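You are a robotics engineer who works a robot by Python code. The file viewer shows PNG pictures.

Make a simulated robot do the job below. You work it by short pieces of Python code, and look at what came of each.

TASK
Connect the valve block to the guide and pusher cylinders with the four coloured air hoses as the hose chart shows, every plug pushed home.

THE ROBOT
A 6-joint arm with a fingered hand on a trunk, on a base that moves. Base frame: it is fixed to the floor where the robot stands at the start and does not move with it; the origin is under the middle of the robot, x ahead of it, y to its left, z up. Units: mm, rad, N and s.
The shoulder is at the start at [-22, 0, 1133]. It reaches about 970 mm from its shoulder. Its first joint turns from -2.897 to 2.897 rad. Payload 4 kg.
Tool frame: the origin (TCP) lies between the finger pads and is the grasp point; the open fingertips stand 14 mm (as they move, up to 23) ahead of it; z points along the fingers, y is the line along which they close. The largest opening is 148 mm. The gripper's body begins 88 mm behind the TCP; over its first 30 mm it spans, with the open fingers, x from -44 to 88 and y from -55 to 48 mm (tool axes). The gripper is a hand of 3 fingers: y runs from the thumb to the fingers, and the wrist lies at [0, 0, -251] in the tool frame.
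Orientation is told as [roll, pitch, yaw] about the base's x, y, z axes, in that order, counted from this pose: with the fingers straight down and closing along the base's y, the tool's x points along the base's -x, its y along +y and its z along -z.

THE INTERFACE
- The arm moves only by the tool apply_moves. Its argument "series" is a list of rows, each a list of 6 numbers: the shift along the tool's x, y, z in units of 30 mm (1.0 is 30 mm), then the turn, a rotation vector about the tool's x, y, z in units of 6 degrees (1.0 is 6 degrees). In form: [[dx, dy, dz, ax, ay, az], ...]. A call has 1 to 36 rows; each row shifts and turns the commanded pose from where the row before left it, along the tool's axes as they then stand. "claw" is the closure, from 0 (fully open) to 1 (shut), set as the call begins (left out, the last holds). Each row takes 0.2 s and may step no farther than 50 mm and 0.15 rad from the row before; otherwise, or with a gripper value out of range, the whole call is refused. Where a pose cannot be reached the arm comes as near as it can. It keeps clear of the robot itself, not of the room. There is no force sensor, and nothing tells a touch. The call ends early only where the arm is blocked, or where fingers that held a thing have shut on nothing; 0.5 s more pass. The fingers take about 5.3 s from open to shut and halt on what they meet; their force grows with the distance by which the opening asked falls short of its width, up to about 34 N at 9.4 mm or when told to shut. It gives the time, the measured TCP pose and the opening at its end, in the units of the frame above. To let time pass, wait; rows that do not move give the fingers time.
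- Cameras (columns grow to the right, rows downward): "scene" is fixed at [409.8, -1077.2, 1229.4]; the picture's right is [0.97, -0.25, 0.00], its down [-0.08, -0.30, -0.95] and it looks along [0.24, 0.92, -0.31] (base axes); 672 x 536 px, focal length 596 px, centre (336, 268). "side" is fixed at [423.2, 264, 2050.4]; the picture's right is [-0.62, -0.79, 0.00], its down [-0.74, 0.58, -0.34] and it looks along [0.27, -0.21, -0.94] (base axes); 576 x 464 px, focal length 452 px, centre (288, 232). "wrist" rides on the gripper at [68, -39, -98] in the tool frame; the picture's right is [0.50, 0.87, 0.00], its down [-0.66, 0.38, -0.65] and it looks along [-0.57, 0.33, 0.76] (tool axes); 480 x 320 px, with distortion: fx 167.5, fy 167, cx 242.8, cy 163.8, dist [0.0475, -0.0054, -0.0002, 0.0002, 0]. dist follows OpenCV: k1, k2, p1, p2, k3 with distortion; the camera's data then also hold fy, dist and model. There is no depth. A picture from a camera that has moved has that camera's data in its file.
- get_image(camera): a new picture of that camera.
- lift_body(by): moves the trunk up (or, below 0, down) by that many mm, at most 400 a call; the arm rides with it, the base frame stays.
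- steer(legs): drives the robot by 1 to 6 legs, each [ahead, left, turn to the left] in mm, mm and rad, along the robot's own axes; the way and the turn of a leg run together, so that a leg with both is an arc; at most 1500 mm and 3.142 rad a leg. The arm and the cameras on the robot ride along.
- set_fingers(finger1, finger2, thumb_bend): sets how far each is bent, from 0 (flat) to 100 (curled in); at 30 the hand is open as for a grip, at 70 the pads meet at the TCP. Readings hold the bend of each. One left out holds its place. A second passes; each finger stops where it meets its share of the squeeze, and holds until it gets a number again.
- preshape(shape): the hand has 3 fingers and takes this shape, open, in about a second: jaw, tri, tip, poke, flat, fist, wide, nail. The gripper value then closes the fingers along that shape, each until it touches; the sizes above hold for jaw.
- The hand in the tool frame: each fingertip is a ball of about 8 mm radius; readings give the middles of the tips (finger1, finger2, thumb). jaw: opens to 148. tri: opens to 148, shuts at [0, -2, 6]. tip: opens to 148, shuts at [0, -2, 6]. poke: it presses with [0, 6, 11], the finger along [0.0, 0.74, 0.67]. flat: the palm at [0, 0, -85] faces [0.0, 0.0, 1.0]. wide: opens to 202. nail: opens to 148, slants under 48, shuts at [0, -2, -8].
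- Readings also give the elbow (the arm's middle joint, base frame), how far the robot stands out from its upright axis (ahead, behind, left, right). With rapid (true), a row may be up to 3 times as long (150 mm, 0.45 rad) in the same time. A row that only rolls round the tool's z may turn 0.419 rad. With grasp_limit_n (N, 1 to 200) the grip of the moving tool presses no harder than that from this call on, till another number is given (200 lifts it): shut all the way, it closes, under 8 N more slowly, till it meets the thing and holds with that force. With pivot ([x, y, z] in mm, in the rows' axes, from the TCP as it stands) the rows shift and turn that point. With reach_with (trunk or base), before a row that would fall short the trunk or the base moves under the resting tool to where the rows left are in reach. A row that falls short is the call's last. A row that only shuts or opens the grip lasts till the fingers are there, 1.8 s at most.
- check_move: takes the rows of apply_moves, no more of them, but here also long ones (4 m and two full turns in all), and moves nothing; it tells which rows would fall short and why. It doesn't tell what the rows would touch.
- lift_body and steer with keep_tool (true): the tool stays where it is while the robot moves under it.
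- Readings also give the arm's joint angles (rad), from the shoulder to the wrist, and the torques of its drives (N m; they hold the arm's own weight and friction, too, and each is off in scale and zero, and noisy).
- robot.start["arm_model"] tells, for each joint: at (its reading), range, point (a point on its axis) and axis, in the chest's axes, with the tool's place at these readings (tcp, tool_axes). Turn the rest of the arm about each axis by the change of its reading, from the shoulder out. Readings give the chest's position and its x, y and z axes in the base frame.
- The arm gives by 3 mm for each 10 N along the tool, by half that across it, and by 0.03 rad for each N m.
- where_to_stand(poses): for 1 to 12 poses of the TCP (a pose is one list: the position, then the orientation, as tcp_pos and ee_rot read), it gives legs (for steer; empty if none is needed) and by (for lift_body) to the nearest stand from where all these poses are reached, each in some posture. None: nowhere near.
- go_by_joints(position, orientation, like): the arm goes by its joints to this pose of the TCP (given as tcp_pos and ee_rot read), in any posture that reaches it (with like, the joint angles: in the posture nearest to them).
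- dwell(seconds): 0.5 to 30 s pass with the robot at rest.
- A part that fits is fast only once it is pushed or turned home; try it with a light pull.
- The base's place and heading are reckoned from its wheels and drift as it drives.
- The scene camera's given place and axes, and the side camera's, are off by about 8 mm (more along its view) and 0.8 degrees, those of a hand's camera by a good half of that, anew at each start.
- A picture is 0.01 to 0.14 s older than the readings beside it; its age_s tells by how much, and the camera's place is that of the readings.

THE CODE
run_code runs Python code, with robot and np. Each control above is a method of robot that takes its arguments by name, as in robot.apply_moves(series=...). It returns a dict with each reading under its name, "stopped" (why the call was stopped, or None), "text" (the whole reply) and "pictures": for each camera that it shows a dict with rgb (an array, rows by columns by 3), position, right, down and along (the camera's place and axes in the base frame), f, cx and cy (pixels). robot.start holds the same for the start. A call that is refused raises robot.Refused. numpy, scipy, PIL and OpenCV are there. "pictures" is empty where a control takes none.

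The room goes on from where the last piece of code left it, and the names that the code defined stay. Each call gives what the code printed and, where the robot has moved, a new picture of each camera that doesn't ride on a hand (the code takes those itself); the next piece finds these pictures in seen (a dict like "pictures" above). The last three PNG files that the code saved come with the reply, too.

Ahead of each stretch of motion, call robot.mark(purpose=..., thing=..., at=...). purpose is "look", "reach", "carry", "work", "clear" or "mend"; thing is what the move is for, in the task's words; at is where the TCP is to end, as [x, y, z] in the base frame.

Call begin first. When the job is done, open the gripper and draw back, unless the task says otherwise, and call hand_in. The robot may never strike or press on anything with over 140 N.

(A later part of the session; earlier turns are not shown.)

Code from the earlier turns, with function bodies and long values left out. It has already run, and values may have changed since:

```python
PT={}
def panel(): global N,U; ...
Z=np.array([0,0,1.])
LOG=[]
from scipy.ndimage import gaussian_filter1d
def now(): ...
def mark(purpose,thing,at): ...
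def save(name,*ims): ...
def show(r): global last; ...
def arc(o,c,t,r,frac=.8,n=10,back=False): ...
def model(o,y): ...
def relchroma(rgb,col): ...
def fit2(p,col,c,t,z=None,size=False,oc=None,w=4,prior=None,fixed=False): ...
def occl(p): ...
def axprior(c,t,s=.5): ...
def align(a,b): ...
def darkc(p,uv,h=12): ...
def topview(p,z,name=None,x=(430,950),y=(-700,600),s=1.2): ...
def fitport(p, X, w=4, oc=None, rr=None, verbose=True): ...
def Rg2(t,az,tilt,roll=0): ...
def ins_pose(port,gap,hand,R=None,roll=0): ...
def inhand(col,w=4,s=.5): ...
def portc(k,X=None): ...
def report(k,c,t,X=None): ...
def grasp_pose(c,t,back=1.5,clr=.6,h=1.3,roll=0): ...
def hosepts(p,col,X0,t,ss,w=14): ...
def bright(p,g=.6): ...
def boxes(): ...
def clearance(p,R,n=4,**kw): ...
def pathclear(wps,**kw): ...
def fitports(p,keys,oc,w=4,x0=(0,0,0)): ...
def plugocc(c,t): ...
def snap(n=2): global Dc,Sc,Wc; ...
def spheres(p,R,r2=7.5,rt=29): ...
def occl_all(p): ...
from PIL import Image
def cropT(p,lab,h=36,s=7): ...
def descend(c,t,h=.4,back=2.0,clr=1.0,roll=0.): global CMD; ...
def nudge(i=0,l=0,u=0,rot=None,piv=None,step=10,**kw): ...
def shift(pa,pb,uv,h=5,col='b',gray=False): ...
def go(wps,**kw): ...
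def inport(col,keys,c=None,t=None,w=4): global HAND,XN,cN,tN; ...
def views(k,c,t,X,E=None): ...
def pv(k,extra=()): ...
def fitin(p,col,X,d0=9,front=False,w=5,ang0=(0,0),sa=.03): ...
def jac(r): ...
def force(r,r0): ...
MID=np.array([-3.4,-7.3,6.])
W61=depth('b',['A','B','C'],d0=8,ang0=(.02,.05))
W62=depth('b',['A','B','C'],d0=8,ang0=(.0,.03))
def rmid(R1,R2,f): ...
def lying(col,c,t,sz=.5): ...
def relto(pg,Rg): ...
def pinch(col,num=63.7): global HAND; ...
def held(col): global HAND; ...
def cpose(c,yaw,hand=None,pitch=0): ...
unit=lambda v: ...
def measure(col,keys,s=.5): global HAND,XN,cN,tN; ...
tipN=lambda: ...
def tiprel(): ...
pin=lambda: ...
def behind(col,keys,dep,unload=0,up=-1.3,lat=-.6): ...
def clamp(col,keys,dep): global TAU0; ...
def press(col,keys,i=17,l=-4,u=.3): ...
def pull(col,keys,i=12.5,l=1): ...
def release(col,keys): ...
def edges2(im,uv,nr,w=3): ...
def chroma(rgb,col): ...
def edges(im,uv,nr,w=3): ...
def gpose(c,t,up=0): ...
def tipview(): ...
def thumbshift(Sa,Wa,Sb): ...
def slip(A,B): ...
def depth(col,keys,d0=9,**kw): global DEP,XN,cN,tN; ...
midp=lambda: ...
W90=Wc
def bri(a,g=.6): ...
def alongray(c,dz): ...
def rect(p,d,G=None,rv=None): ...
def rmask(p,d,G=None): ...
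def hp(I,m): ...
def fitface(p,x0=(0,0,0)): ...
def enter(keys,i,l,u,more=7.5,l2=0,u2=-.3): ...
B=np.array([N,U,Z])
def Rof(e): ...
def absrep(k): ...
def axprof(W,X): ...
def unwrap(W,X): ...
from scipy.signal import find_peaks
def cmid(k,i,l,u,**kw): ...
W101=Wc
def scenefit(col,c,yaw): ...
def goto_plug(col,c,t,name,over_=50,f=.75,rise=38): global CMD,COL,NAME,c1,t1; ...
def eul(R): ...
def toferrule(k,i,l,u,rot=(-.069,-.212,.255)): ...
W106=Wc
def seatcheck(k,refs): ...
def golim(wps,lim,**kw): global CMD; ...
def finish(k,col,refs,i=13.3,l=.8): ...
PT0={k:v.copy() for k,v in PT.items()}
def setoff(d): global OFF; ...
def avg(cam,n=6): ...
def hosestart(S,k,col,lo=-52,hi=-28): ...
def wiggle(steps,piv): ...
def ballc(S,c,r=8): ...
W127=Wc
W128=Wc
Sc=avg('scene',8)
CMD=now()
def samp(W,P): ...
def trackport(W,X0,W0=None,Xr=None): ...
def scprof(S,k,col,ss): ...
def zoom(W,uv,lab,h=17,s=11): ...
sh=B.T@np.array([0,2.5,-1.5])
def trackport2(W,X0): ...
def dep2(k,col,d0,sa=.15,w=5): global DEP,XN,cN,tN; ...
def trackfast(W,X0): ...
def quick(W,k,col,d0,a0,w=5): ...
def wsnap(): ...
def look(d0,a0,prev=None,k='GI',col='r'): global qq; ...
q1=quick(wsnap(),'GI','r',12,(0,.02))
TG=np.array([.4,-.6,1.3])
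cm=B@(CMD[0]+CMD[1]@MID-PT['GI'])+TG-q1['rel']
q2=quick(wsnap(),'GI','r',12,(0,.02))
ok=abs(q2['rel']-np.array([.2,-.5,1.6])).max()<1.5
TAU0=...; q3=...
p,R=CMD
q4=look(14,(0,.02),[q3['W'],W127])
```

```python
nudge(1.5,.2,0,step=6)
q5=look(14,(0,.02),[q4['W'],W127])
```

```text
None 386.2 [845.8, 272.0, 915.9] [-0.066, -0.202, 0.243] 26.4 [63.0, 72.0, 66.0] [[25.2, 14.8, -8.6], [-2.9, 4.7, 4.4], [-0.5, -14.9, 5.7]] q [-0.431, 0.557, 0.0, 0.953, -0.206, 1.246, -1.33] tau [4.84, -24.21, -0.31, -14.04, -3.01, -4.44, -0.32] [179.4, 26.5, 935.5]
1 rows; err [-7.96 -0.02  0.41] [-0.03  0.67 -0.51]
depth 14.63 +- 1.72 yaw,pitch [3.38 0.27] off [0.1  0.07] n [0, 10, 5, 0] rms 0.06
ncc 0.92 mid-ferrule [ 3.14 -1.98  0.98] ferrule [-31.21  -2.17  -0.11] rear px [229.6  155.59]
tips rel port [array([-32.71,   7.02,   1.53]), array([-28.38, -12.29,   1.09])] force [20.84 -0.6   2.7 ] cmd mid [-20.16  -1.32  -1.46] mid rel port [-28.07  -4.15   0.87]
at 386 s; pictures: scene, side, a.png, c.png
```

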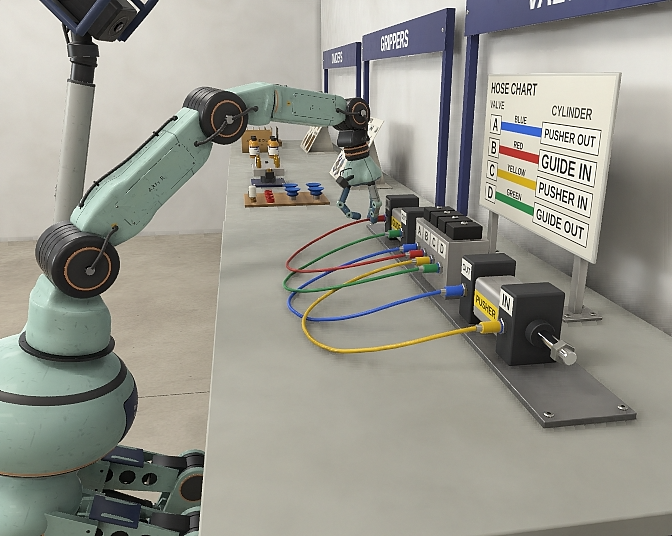

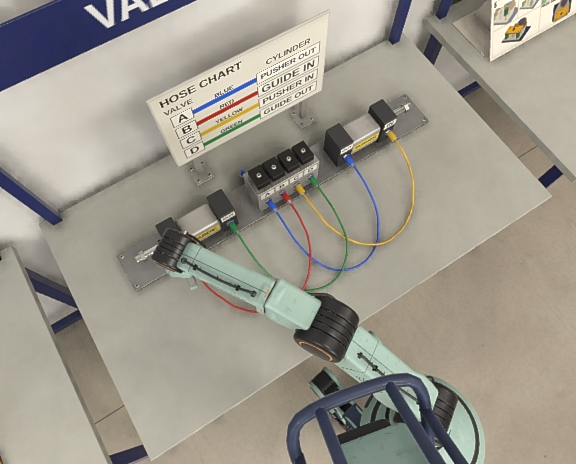

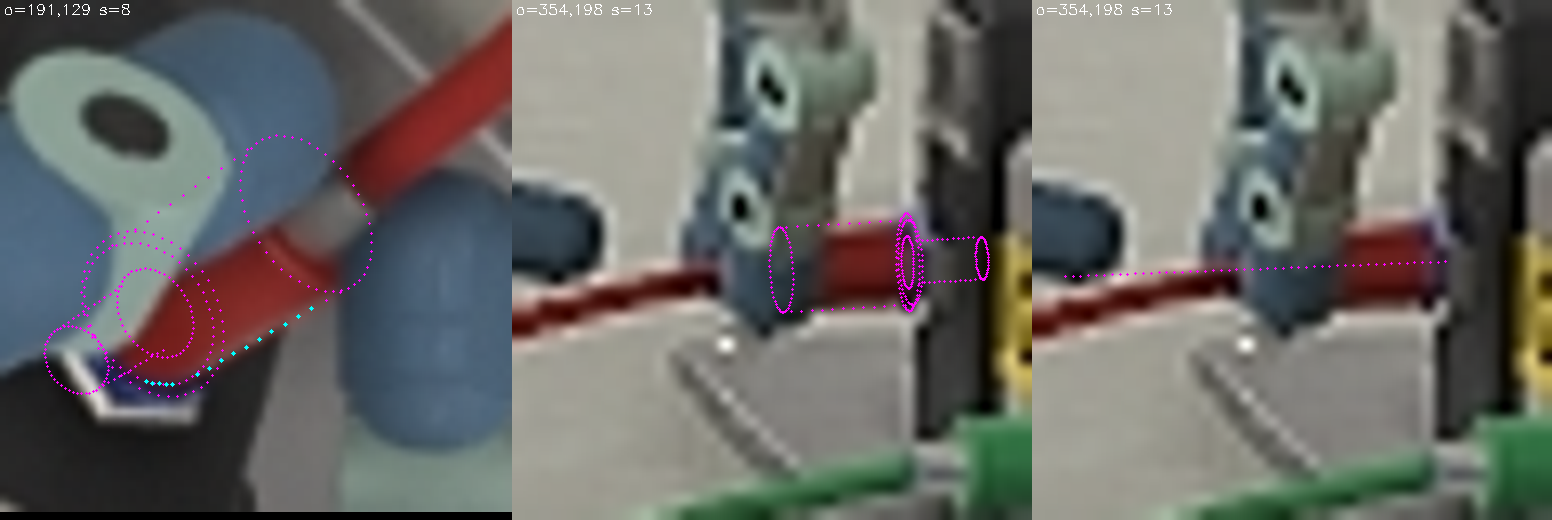

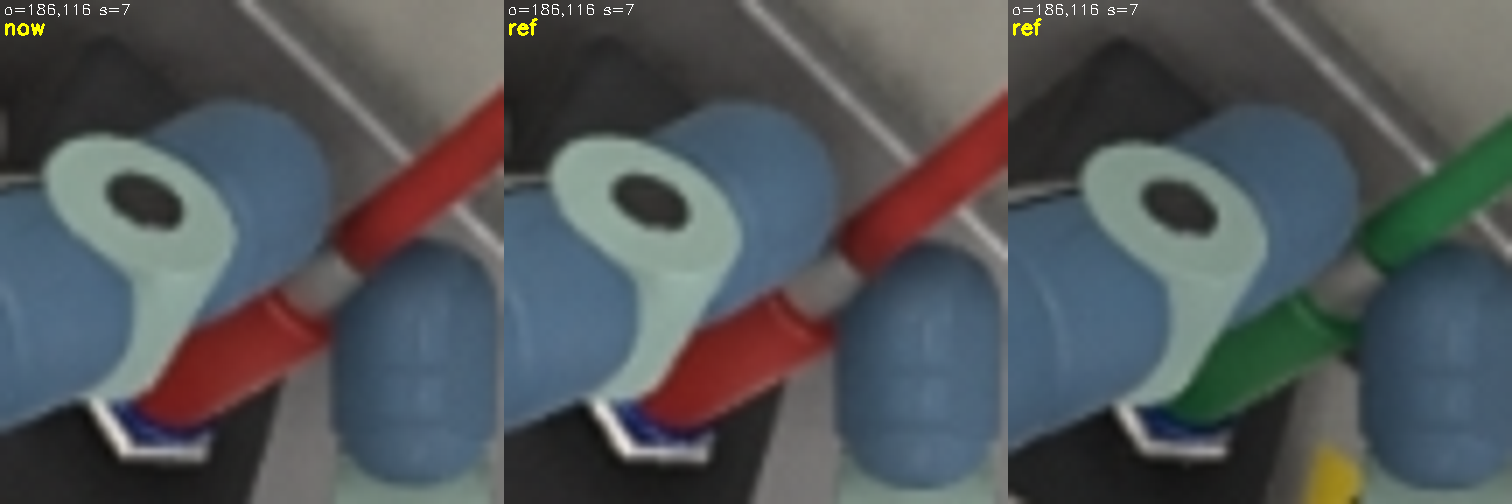

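```python
mark('work','light pull on the red hose plug',now()[0]-N*5)
nudge(-14.8,1.0,0,step=14); f=force(last,TAU0); print('pull',f); q6=quick(wsnap(),'GI','r',14,(0,.02))
if f[0]<-1.8 and q6['d']>13.3:
    mark('clear','red hose plug',now()[0]+Z*25)
    show(robot.set_fingers(finger2=66,thumb_bend=56))
    q7=look(14,(0,.02),[q6['W'],W128]); print(hosestart(Sc,'GI','r'))
    L=[(W90,'D',PT0['D']),(W101,'B',PT0['B']),(W128,'GO',PT['GO']+sh),(q2['W'],'GI before',PT['GI']+sh),(Wc,'GI',PT['GI']+sh)]; ims=[]
    for W,k,X0 in L:
        X,sc=trackfast(W,X0); ims.append(unwrap(W,X)[40:240]); s,pr,a=axprof(W,X); lum=gaussian_filter1d(pr.mean(1),4); pk,_=find_peaks(lum,prominence=1); print(k,round(float(sc),2),B@(X-X0),round(a,1),'peaks',s[pk].round(1))
    Image.fromarray(np.vstack(ims)).save('b.png')
```

```text
None 387.3 [841.8, 273.3, 916.4] [-0.071, -0.213, 0.251] 28.4 [63.0, 71.0, 65.0] [[25.2, 14.8, -8.6], [-6.2, 3.1, 4.3], [-0.4, -17.7, 6.1]] q [-0.443, 0.527, 0.0, 1.007, -0.218, 1.213, -1.316] tau [-0.77, -22.04, -0.18, -7.57, -0.22, 0.19, 0.0] [183.8, 25.4, 935.8]
3 rows; err [1.97 1.5  0.95] [-0.06  0.17 -0.15]
pull [-0.95 -1.03 -0.13]
depth 14.23 +- 1.80 yaw,pitch [ 3.41 -0.43] off [0.06 0.05] n [0, 12, 6, 0] rms 0.05
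ncc 0.91 mid-ferrule [-1.06 -0.    0.64] ferrule [-31.6   -2.25   0.34] rear px [223.85 156.28]
at 387 s; pictures: scene, side
```

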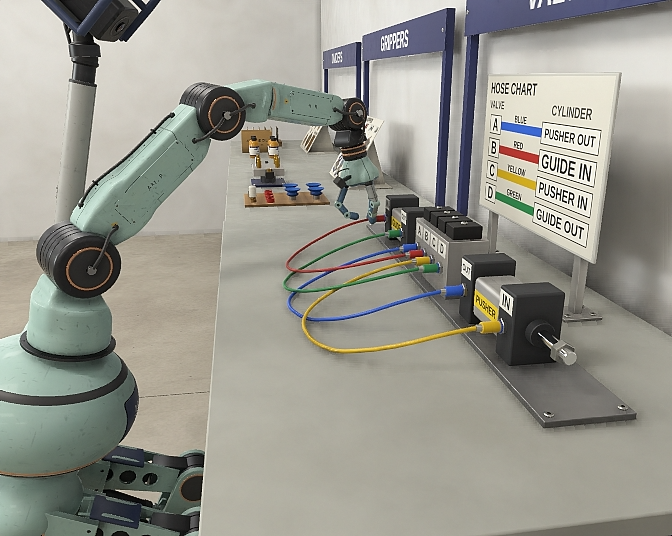

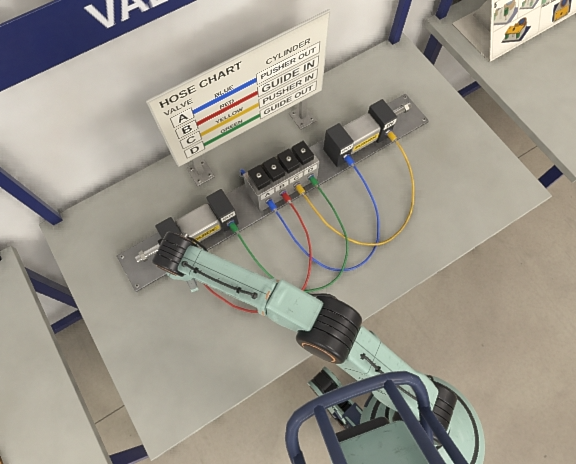

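```python
nudge(-2.6,0,0,step=14); f=force(last,TAU0); print('pull',f); q6=quick(wsnap(),'GI','r',14,(0,.02))
def release_check():
    global q7
    mark('clear','red hose plug',now()[0]+Z*25)
    show(robot.set_fingers(finger2=66,thumb_bend=56))
    q7=look(14,(0,.02),[q6['W'],W128]); print(hosestart(Sc,'GI','r'))
    L=[(W90,'D',PT0['D']),(W101,'B',PT0['B']),(W128,'GO',PT['GO']+sh),(q2['W'],'GI before',PT['GI']+sh),(Wc,'GI',PT['GI']+sh)]; ims=[]
    for W,k,X0 in L:
        X,sc=trackfast(W,X0); ims.append(unwrap(W,X)[40:240]); s,pr,a=axprof(W,X); lum=gaussian_filter1d(pr.mean(1),4); pk,_=find_peaks(lum,prominence=1); print(k,round(float(sc),2),B@(X-X0),round(a,1),'peaks',s[pk].round(1))
    Image.fromarray(np.vstack(ims)).save('b.png')
if f[0]<-1.8 and q6['d']>13.3: release_check()
```

```text
None 387.9 [836.4, 274.9, 917.7] [-0.071, -0.213, 0.253] 28.8 [63.0, 72.0, 65.0] [[25.2, 14.8, -8.6], [-4.3, 1.1, 3.4], [-0.3, -18.4, 7.3]] q [-0.445, 0.517, 0.0, 1.026, -0.22, 1.204, -1.314] tau [0.0, -22.35, -0.27, -6.87, -0.52, 0.43, 0.04] [183.5, 25.6, 935.8]
1 rows; err [1.59 1.65 0.66] [-0.07  0.   -0.13]
pull [-1.11 -2.67 -0.73]
depth 14.30 +- 0.91 yaw,pitch [ 5.25 -1.97] off [-0.12 -0.08] n [0, 12, 8, 2] rms 0.12
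ncc 0.93 mid-ferrule [-4.13  1.57 -0.38] ferrule [-31.42  -3.66   1.26] rear px [219.59 157.45]
at 388 s; pictures: scene, side
```

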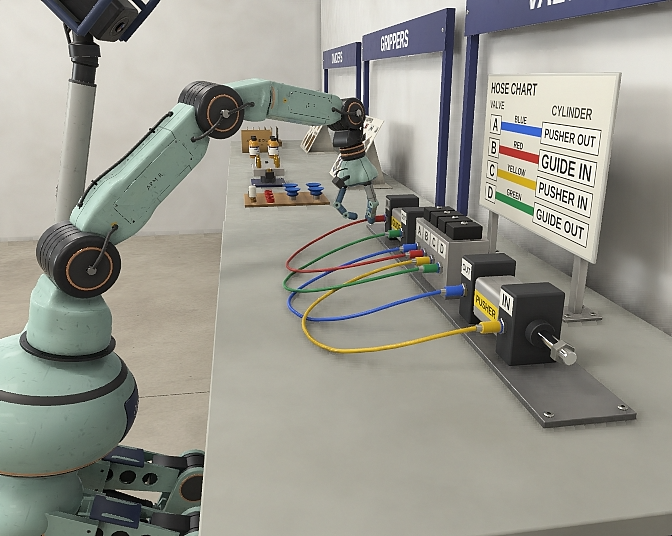

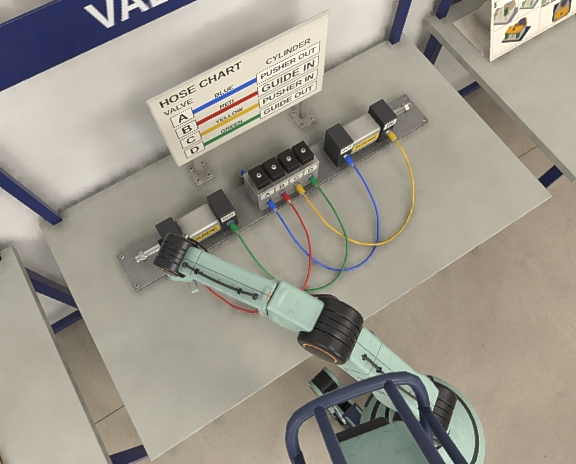

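```python
release_check()
```

```text
None 389.1 [837.5, 273.2, 915.1] [-0.071, -0.213, 0.251] 42.2 [63.0, 65.0, 56.0] [[25.2, 14.8, -8.6], [-14.3, 7.1, 5.6], [-0.4, -34.0, 5.5]] q [-0.445, 0.515, 0.0, 1.028, -0.22, 1.204, -1.312] tau [-1.24, -21.88, -0.29, -8.06, -0.16, -0.19, 0.0] [183.5, 25.3, 935.8]
depth 14.09 +- 0.56 yaw,pitch [2.13 1.93] off [-0.24  0.56] n [12, 12, 24, 8] rms 0.16
ncc 0.91 mid-ferrule [-4.21 -1.68  1.53] ferrule [-31.76  -1.68  -0.75] rear px [222.72 158.3 ]
tips rel port [array([-30.72,  13.84,   2.48]), array([-30.17, -29.54,   2.51])] force [ 0.2   0.11 -0.04] cmd mid [-37.56  -0.32  -1.46] mid rel port [-35.97  -3.36   0.78]
(-34.4, -35.6)
D 0.84 [0.13 0.51 0.49] 42.5 peaks [-25.5  -1.1   5.7]
B 0.78 [0.19 0.77 0.74] 42.6 peaks [-25.5   5.5]
GO 0.96 [ 1.22 -1.4   0.66] 41.9 peaks [-25.5  -1.    5.9]
GI before 0.95 [-0.15  0.82  0.33] 42.5 peaks [-27.1   6.2]
GI 0.91 [-0.24  0.11 -0.25] 41.5 peaks [-25.6  -0.9   5.9]
at 389 s; pictures: scene, side, a.png, c.png, b.png
```

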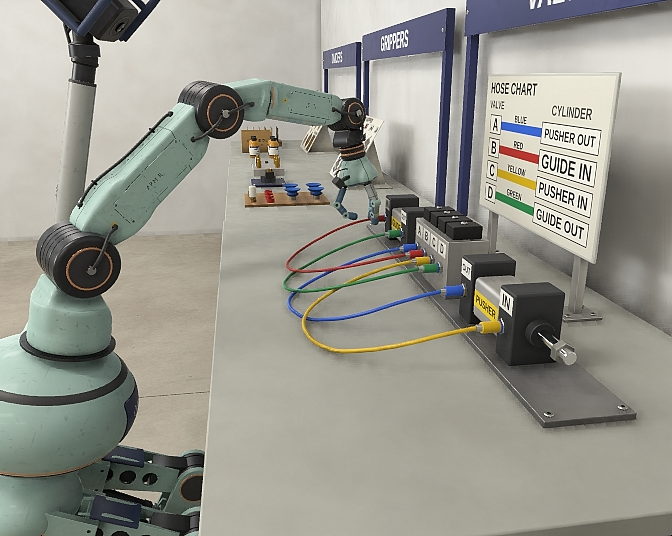

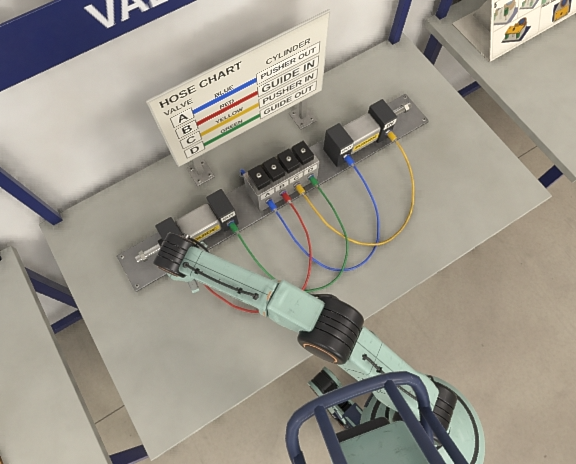

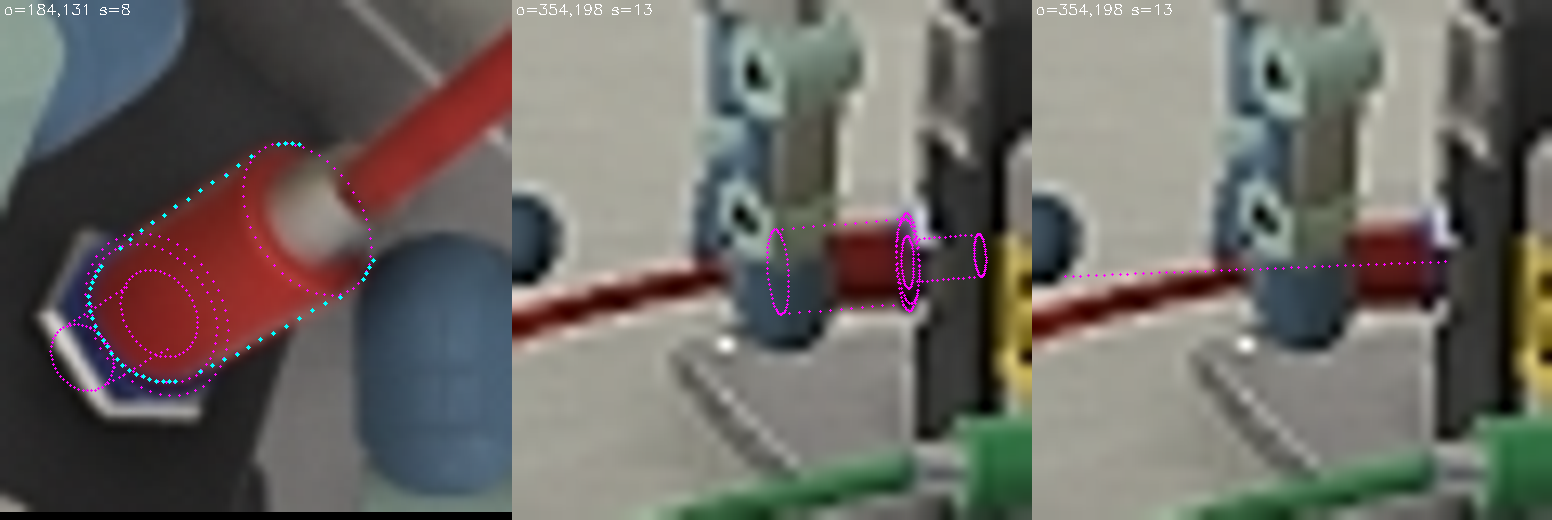

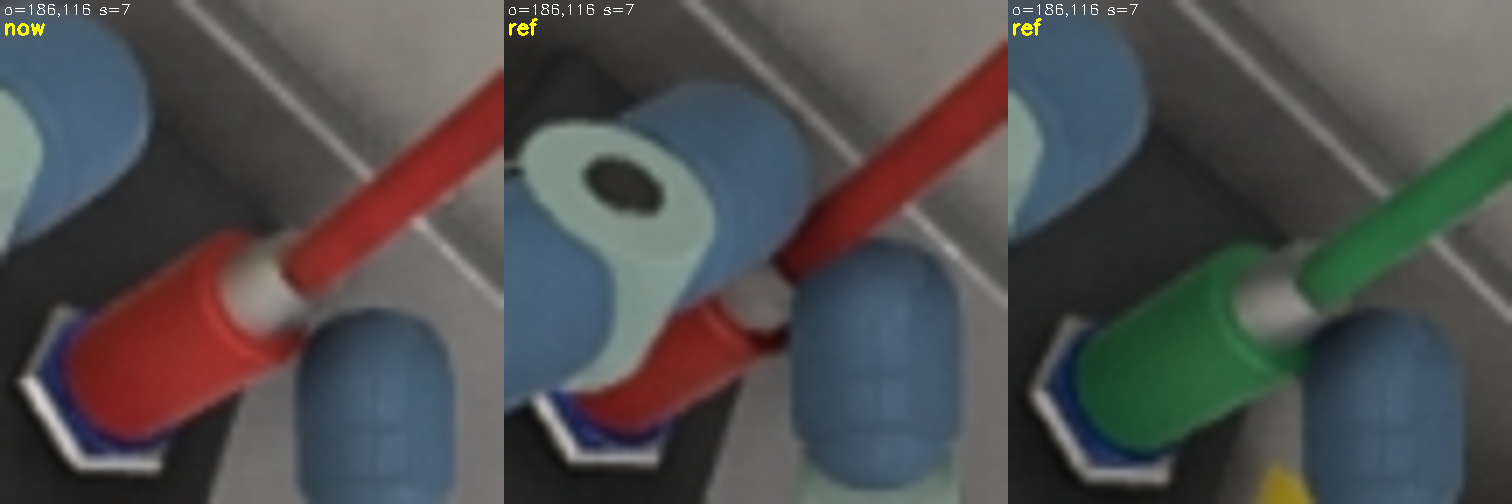

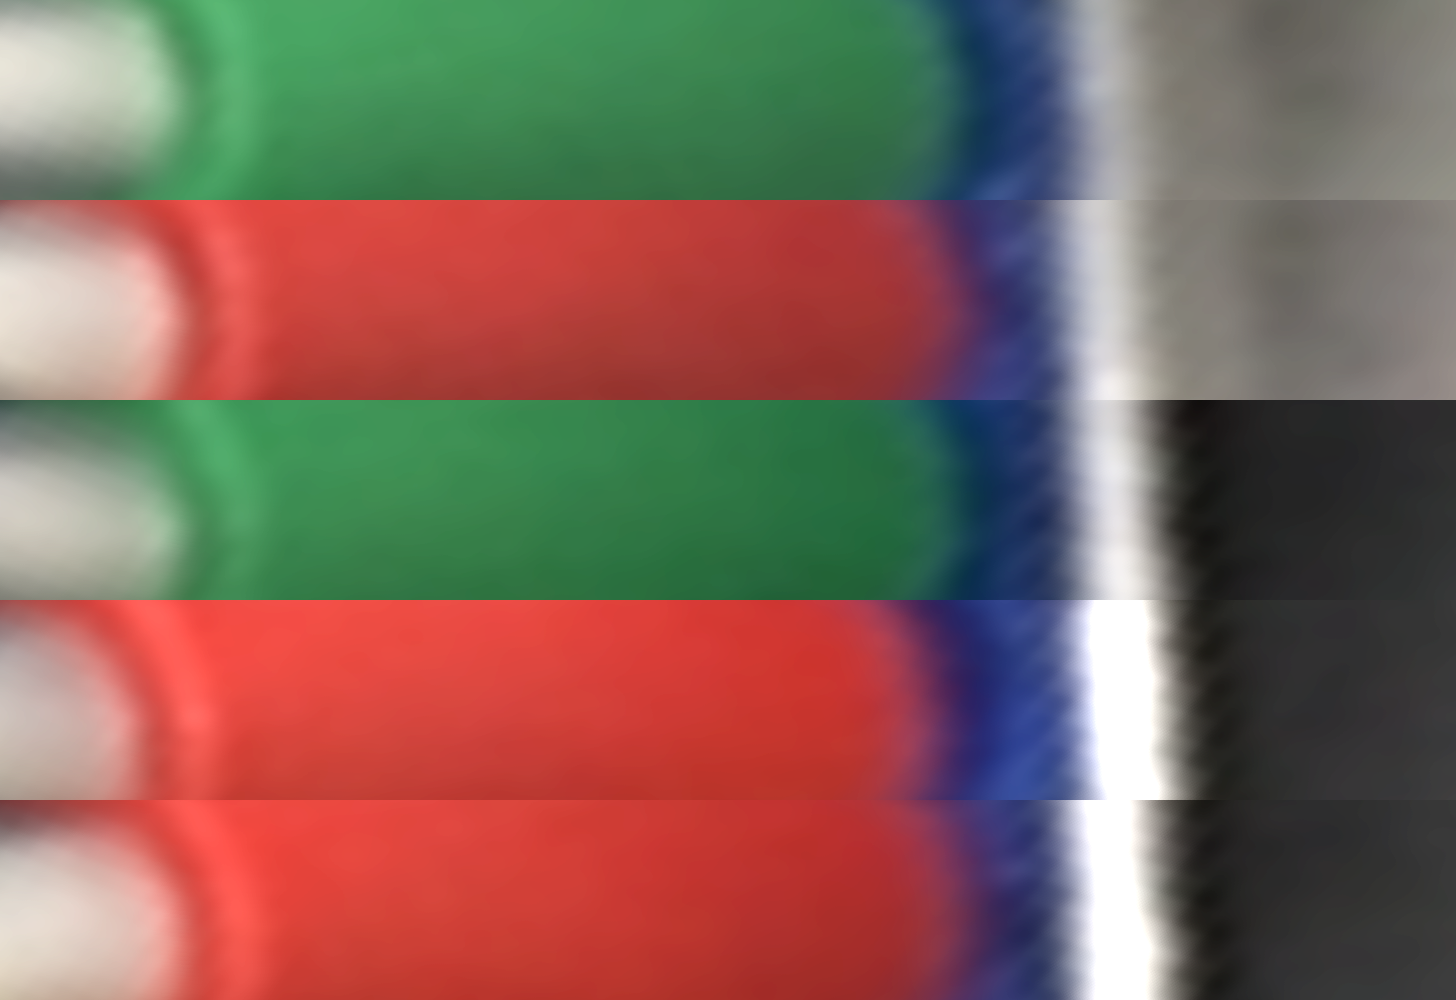

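```python
CMD=now(); p,R=CMD; pe=np.array([660,300,1060.])
mark('clear','hoses and valve block',pe)
wps=[(p+Z*30-N*5+U*3,R),(p+Z*62-N*28+U*6,R)]
pc=pathclear(wps); print(pc); assert pc[0]>6
go(wps,step=30,blend=10)
go([(pe,R)],step=22,claw=0)
```

```text
(22.2, 'F2dip', 'GI')
None 390.6 [807.2, 281.7, 981.2] [-0.071, -0.213, 0.251] 41.6 [63.0, 66.0, 56.0] [[25.2, 14.8, -8.6], [-14.0, 7.6, 6.0], [-0.2, -34.0, 5.4]] q [-0.494, 0.428, 0.0, 1.004, -0.232, 1.323, -1.288] tau [-0.64, -20.3, -0.08, -8.19, -0.07, -0.12, -0.05] [183.5, 25.3, 935.8]
5 rows; err [-3.53 -1.45  2.57] [-0.05  0.06 -0.17]
None 392.9 [656.2, 300.6, 1062.8] [-0.07, -0.214, 0.249] 147.3 [30.0, 30.0, 29.0] [[71.6, 41.4, 5.8], [-70.8, 40.1, 6.0], [-0.3, -82.1, 5.6]] q [-0.737, 0.077, 0.0, 1.354, -0.316, 1.389, -1.052] tau [-0.46, -13.58, -0.11, -8.1, -0.12, -0.09, -0.03] [183.5, 25.3, 935.8]
10 rows; err [-4.24 -0.8   2.05] [ 0.03  0.09 -0.11]
at 393 s; pictures: scene, side
```

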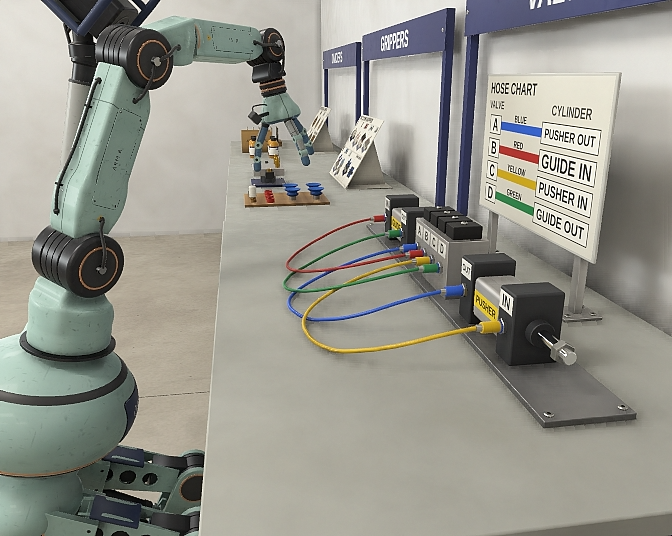

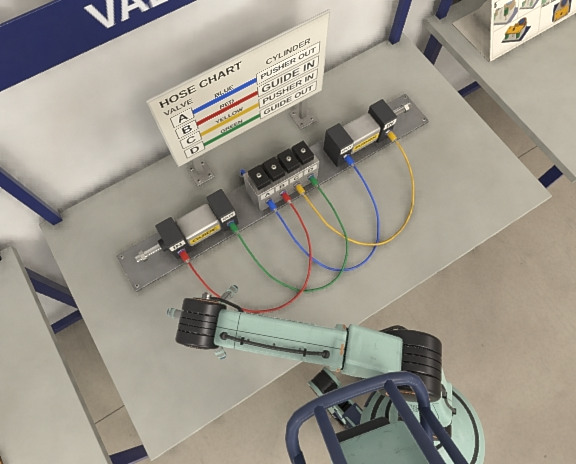

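```python
S=avg('scene',8); D=avg('side',8)
for k,col in(('A','b'),('B','r'),('C','y'),('D','g'),('PO','b'),('PI','y'),('GO','g'),('GI','r')): print(k,col,hosestart(S,k,col,-42,-30))
Image.fromarray(S['rgb']).crop((350,60,630,370)).resize((1120,1240),Image.LANCZOS).save('a.png')
topview(D,911,'b.png',x=(560,1000),y=(-500,340),s=1.8)
S0=robot.start['pictures']['side']['rgb']; save('c.png',np.asarray(S0),D['rgb'])
```

```text
A b (-34.2, -33.4)
B r (-34.6, -33.2)
C y (-34.2, -33.0)
D g (-34.2, -34.0)
PO b (-33.2, -33.0)
PI y (-33.2, -31.8)
GO g (-34.6, -34.2)
GI r (-34.2, -34.0)
at 393 s; pictures: a.png, b.png, c.png
```

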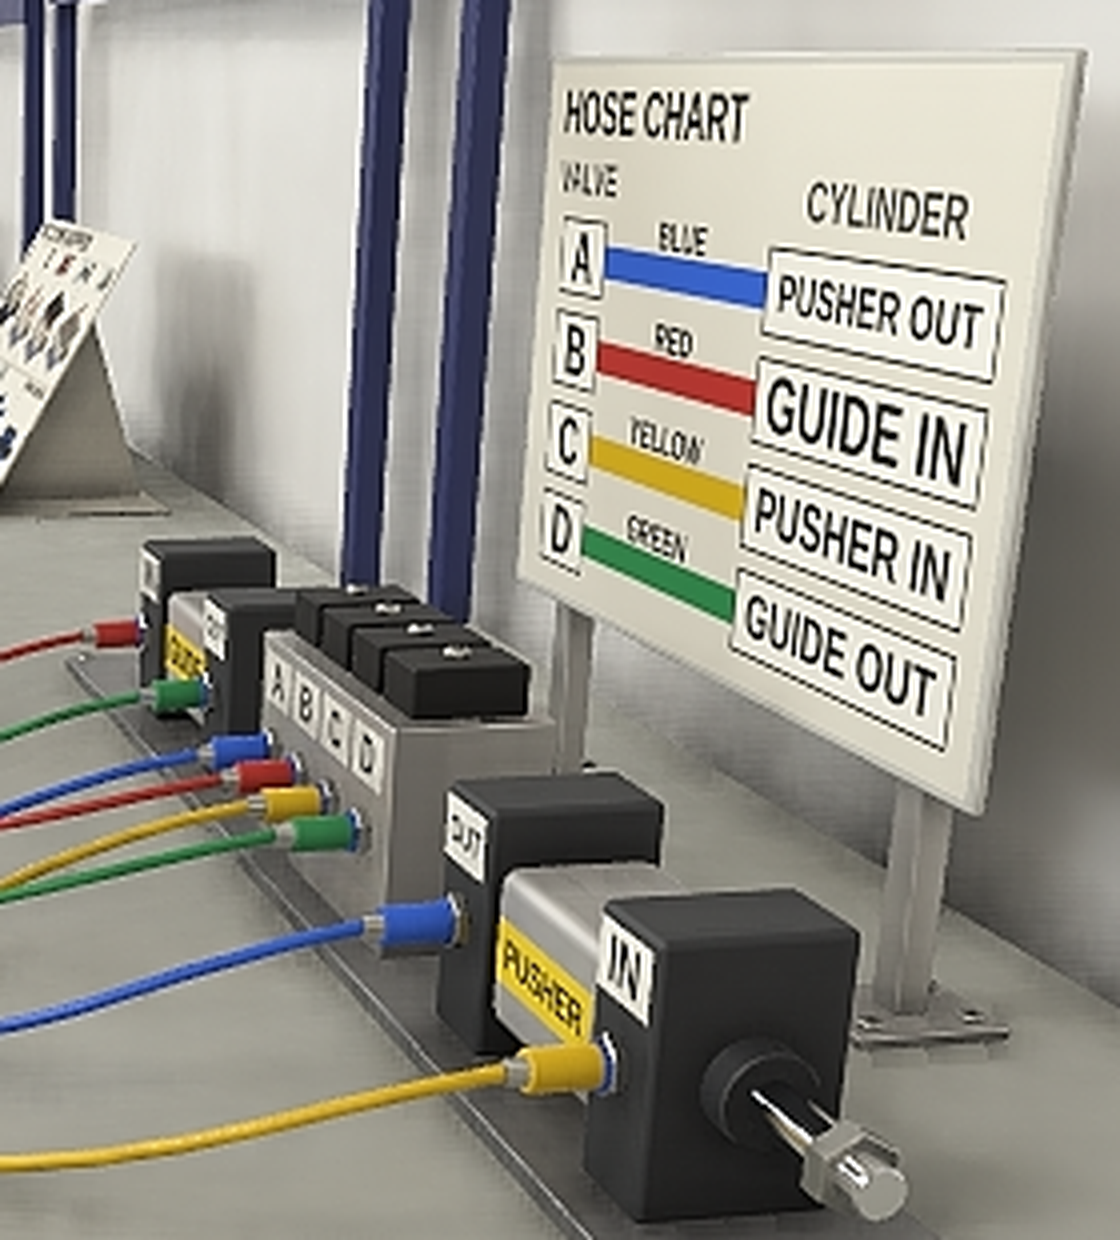

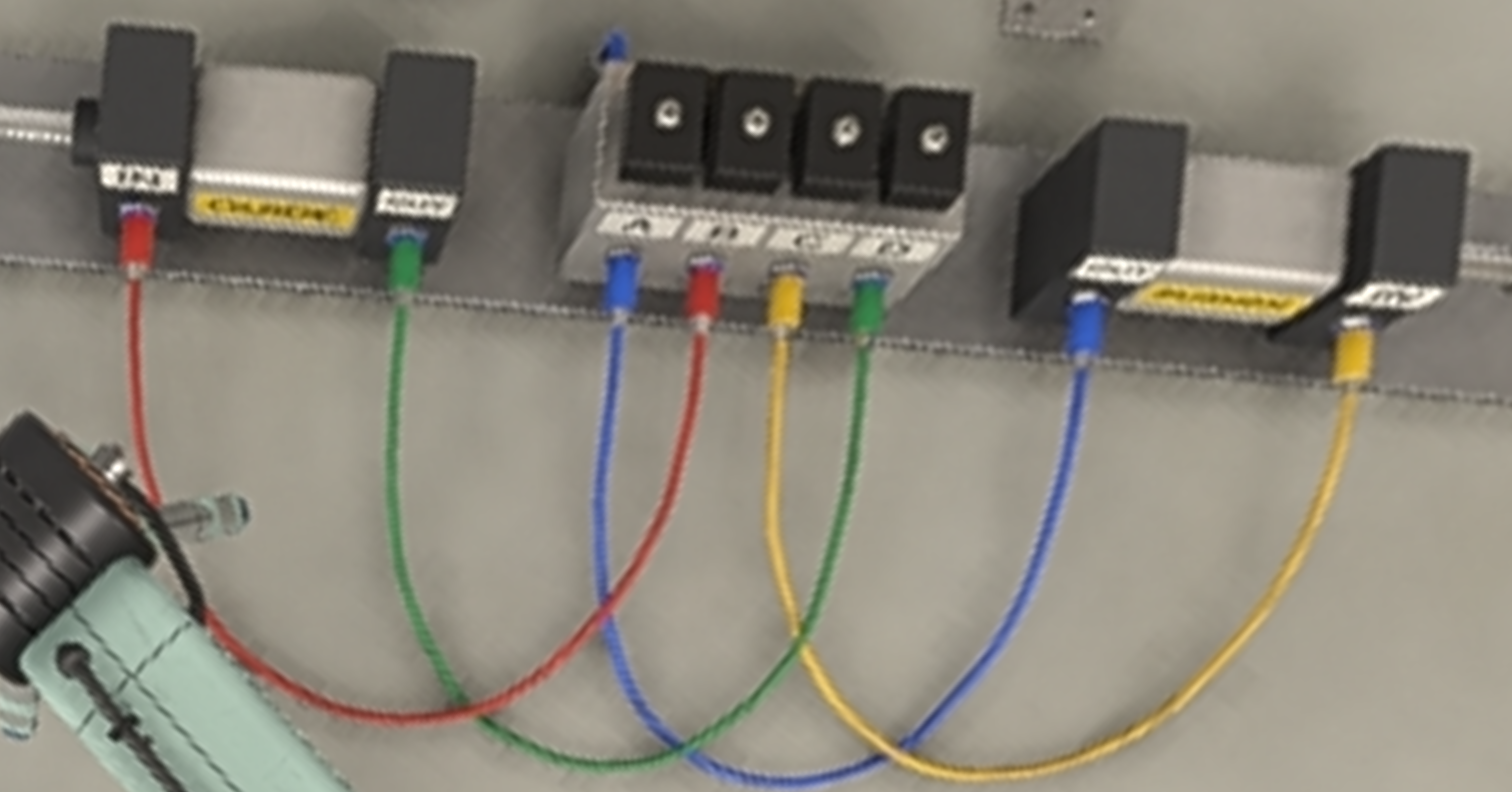

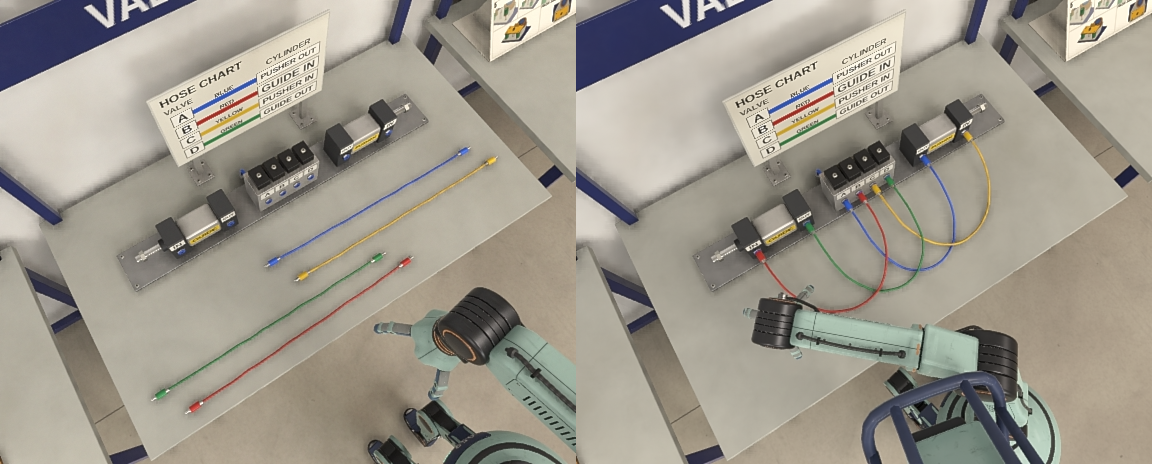

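Request:
hand_in()

```text
Handed in.
```

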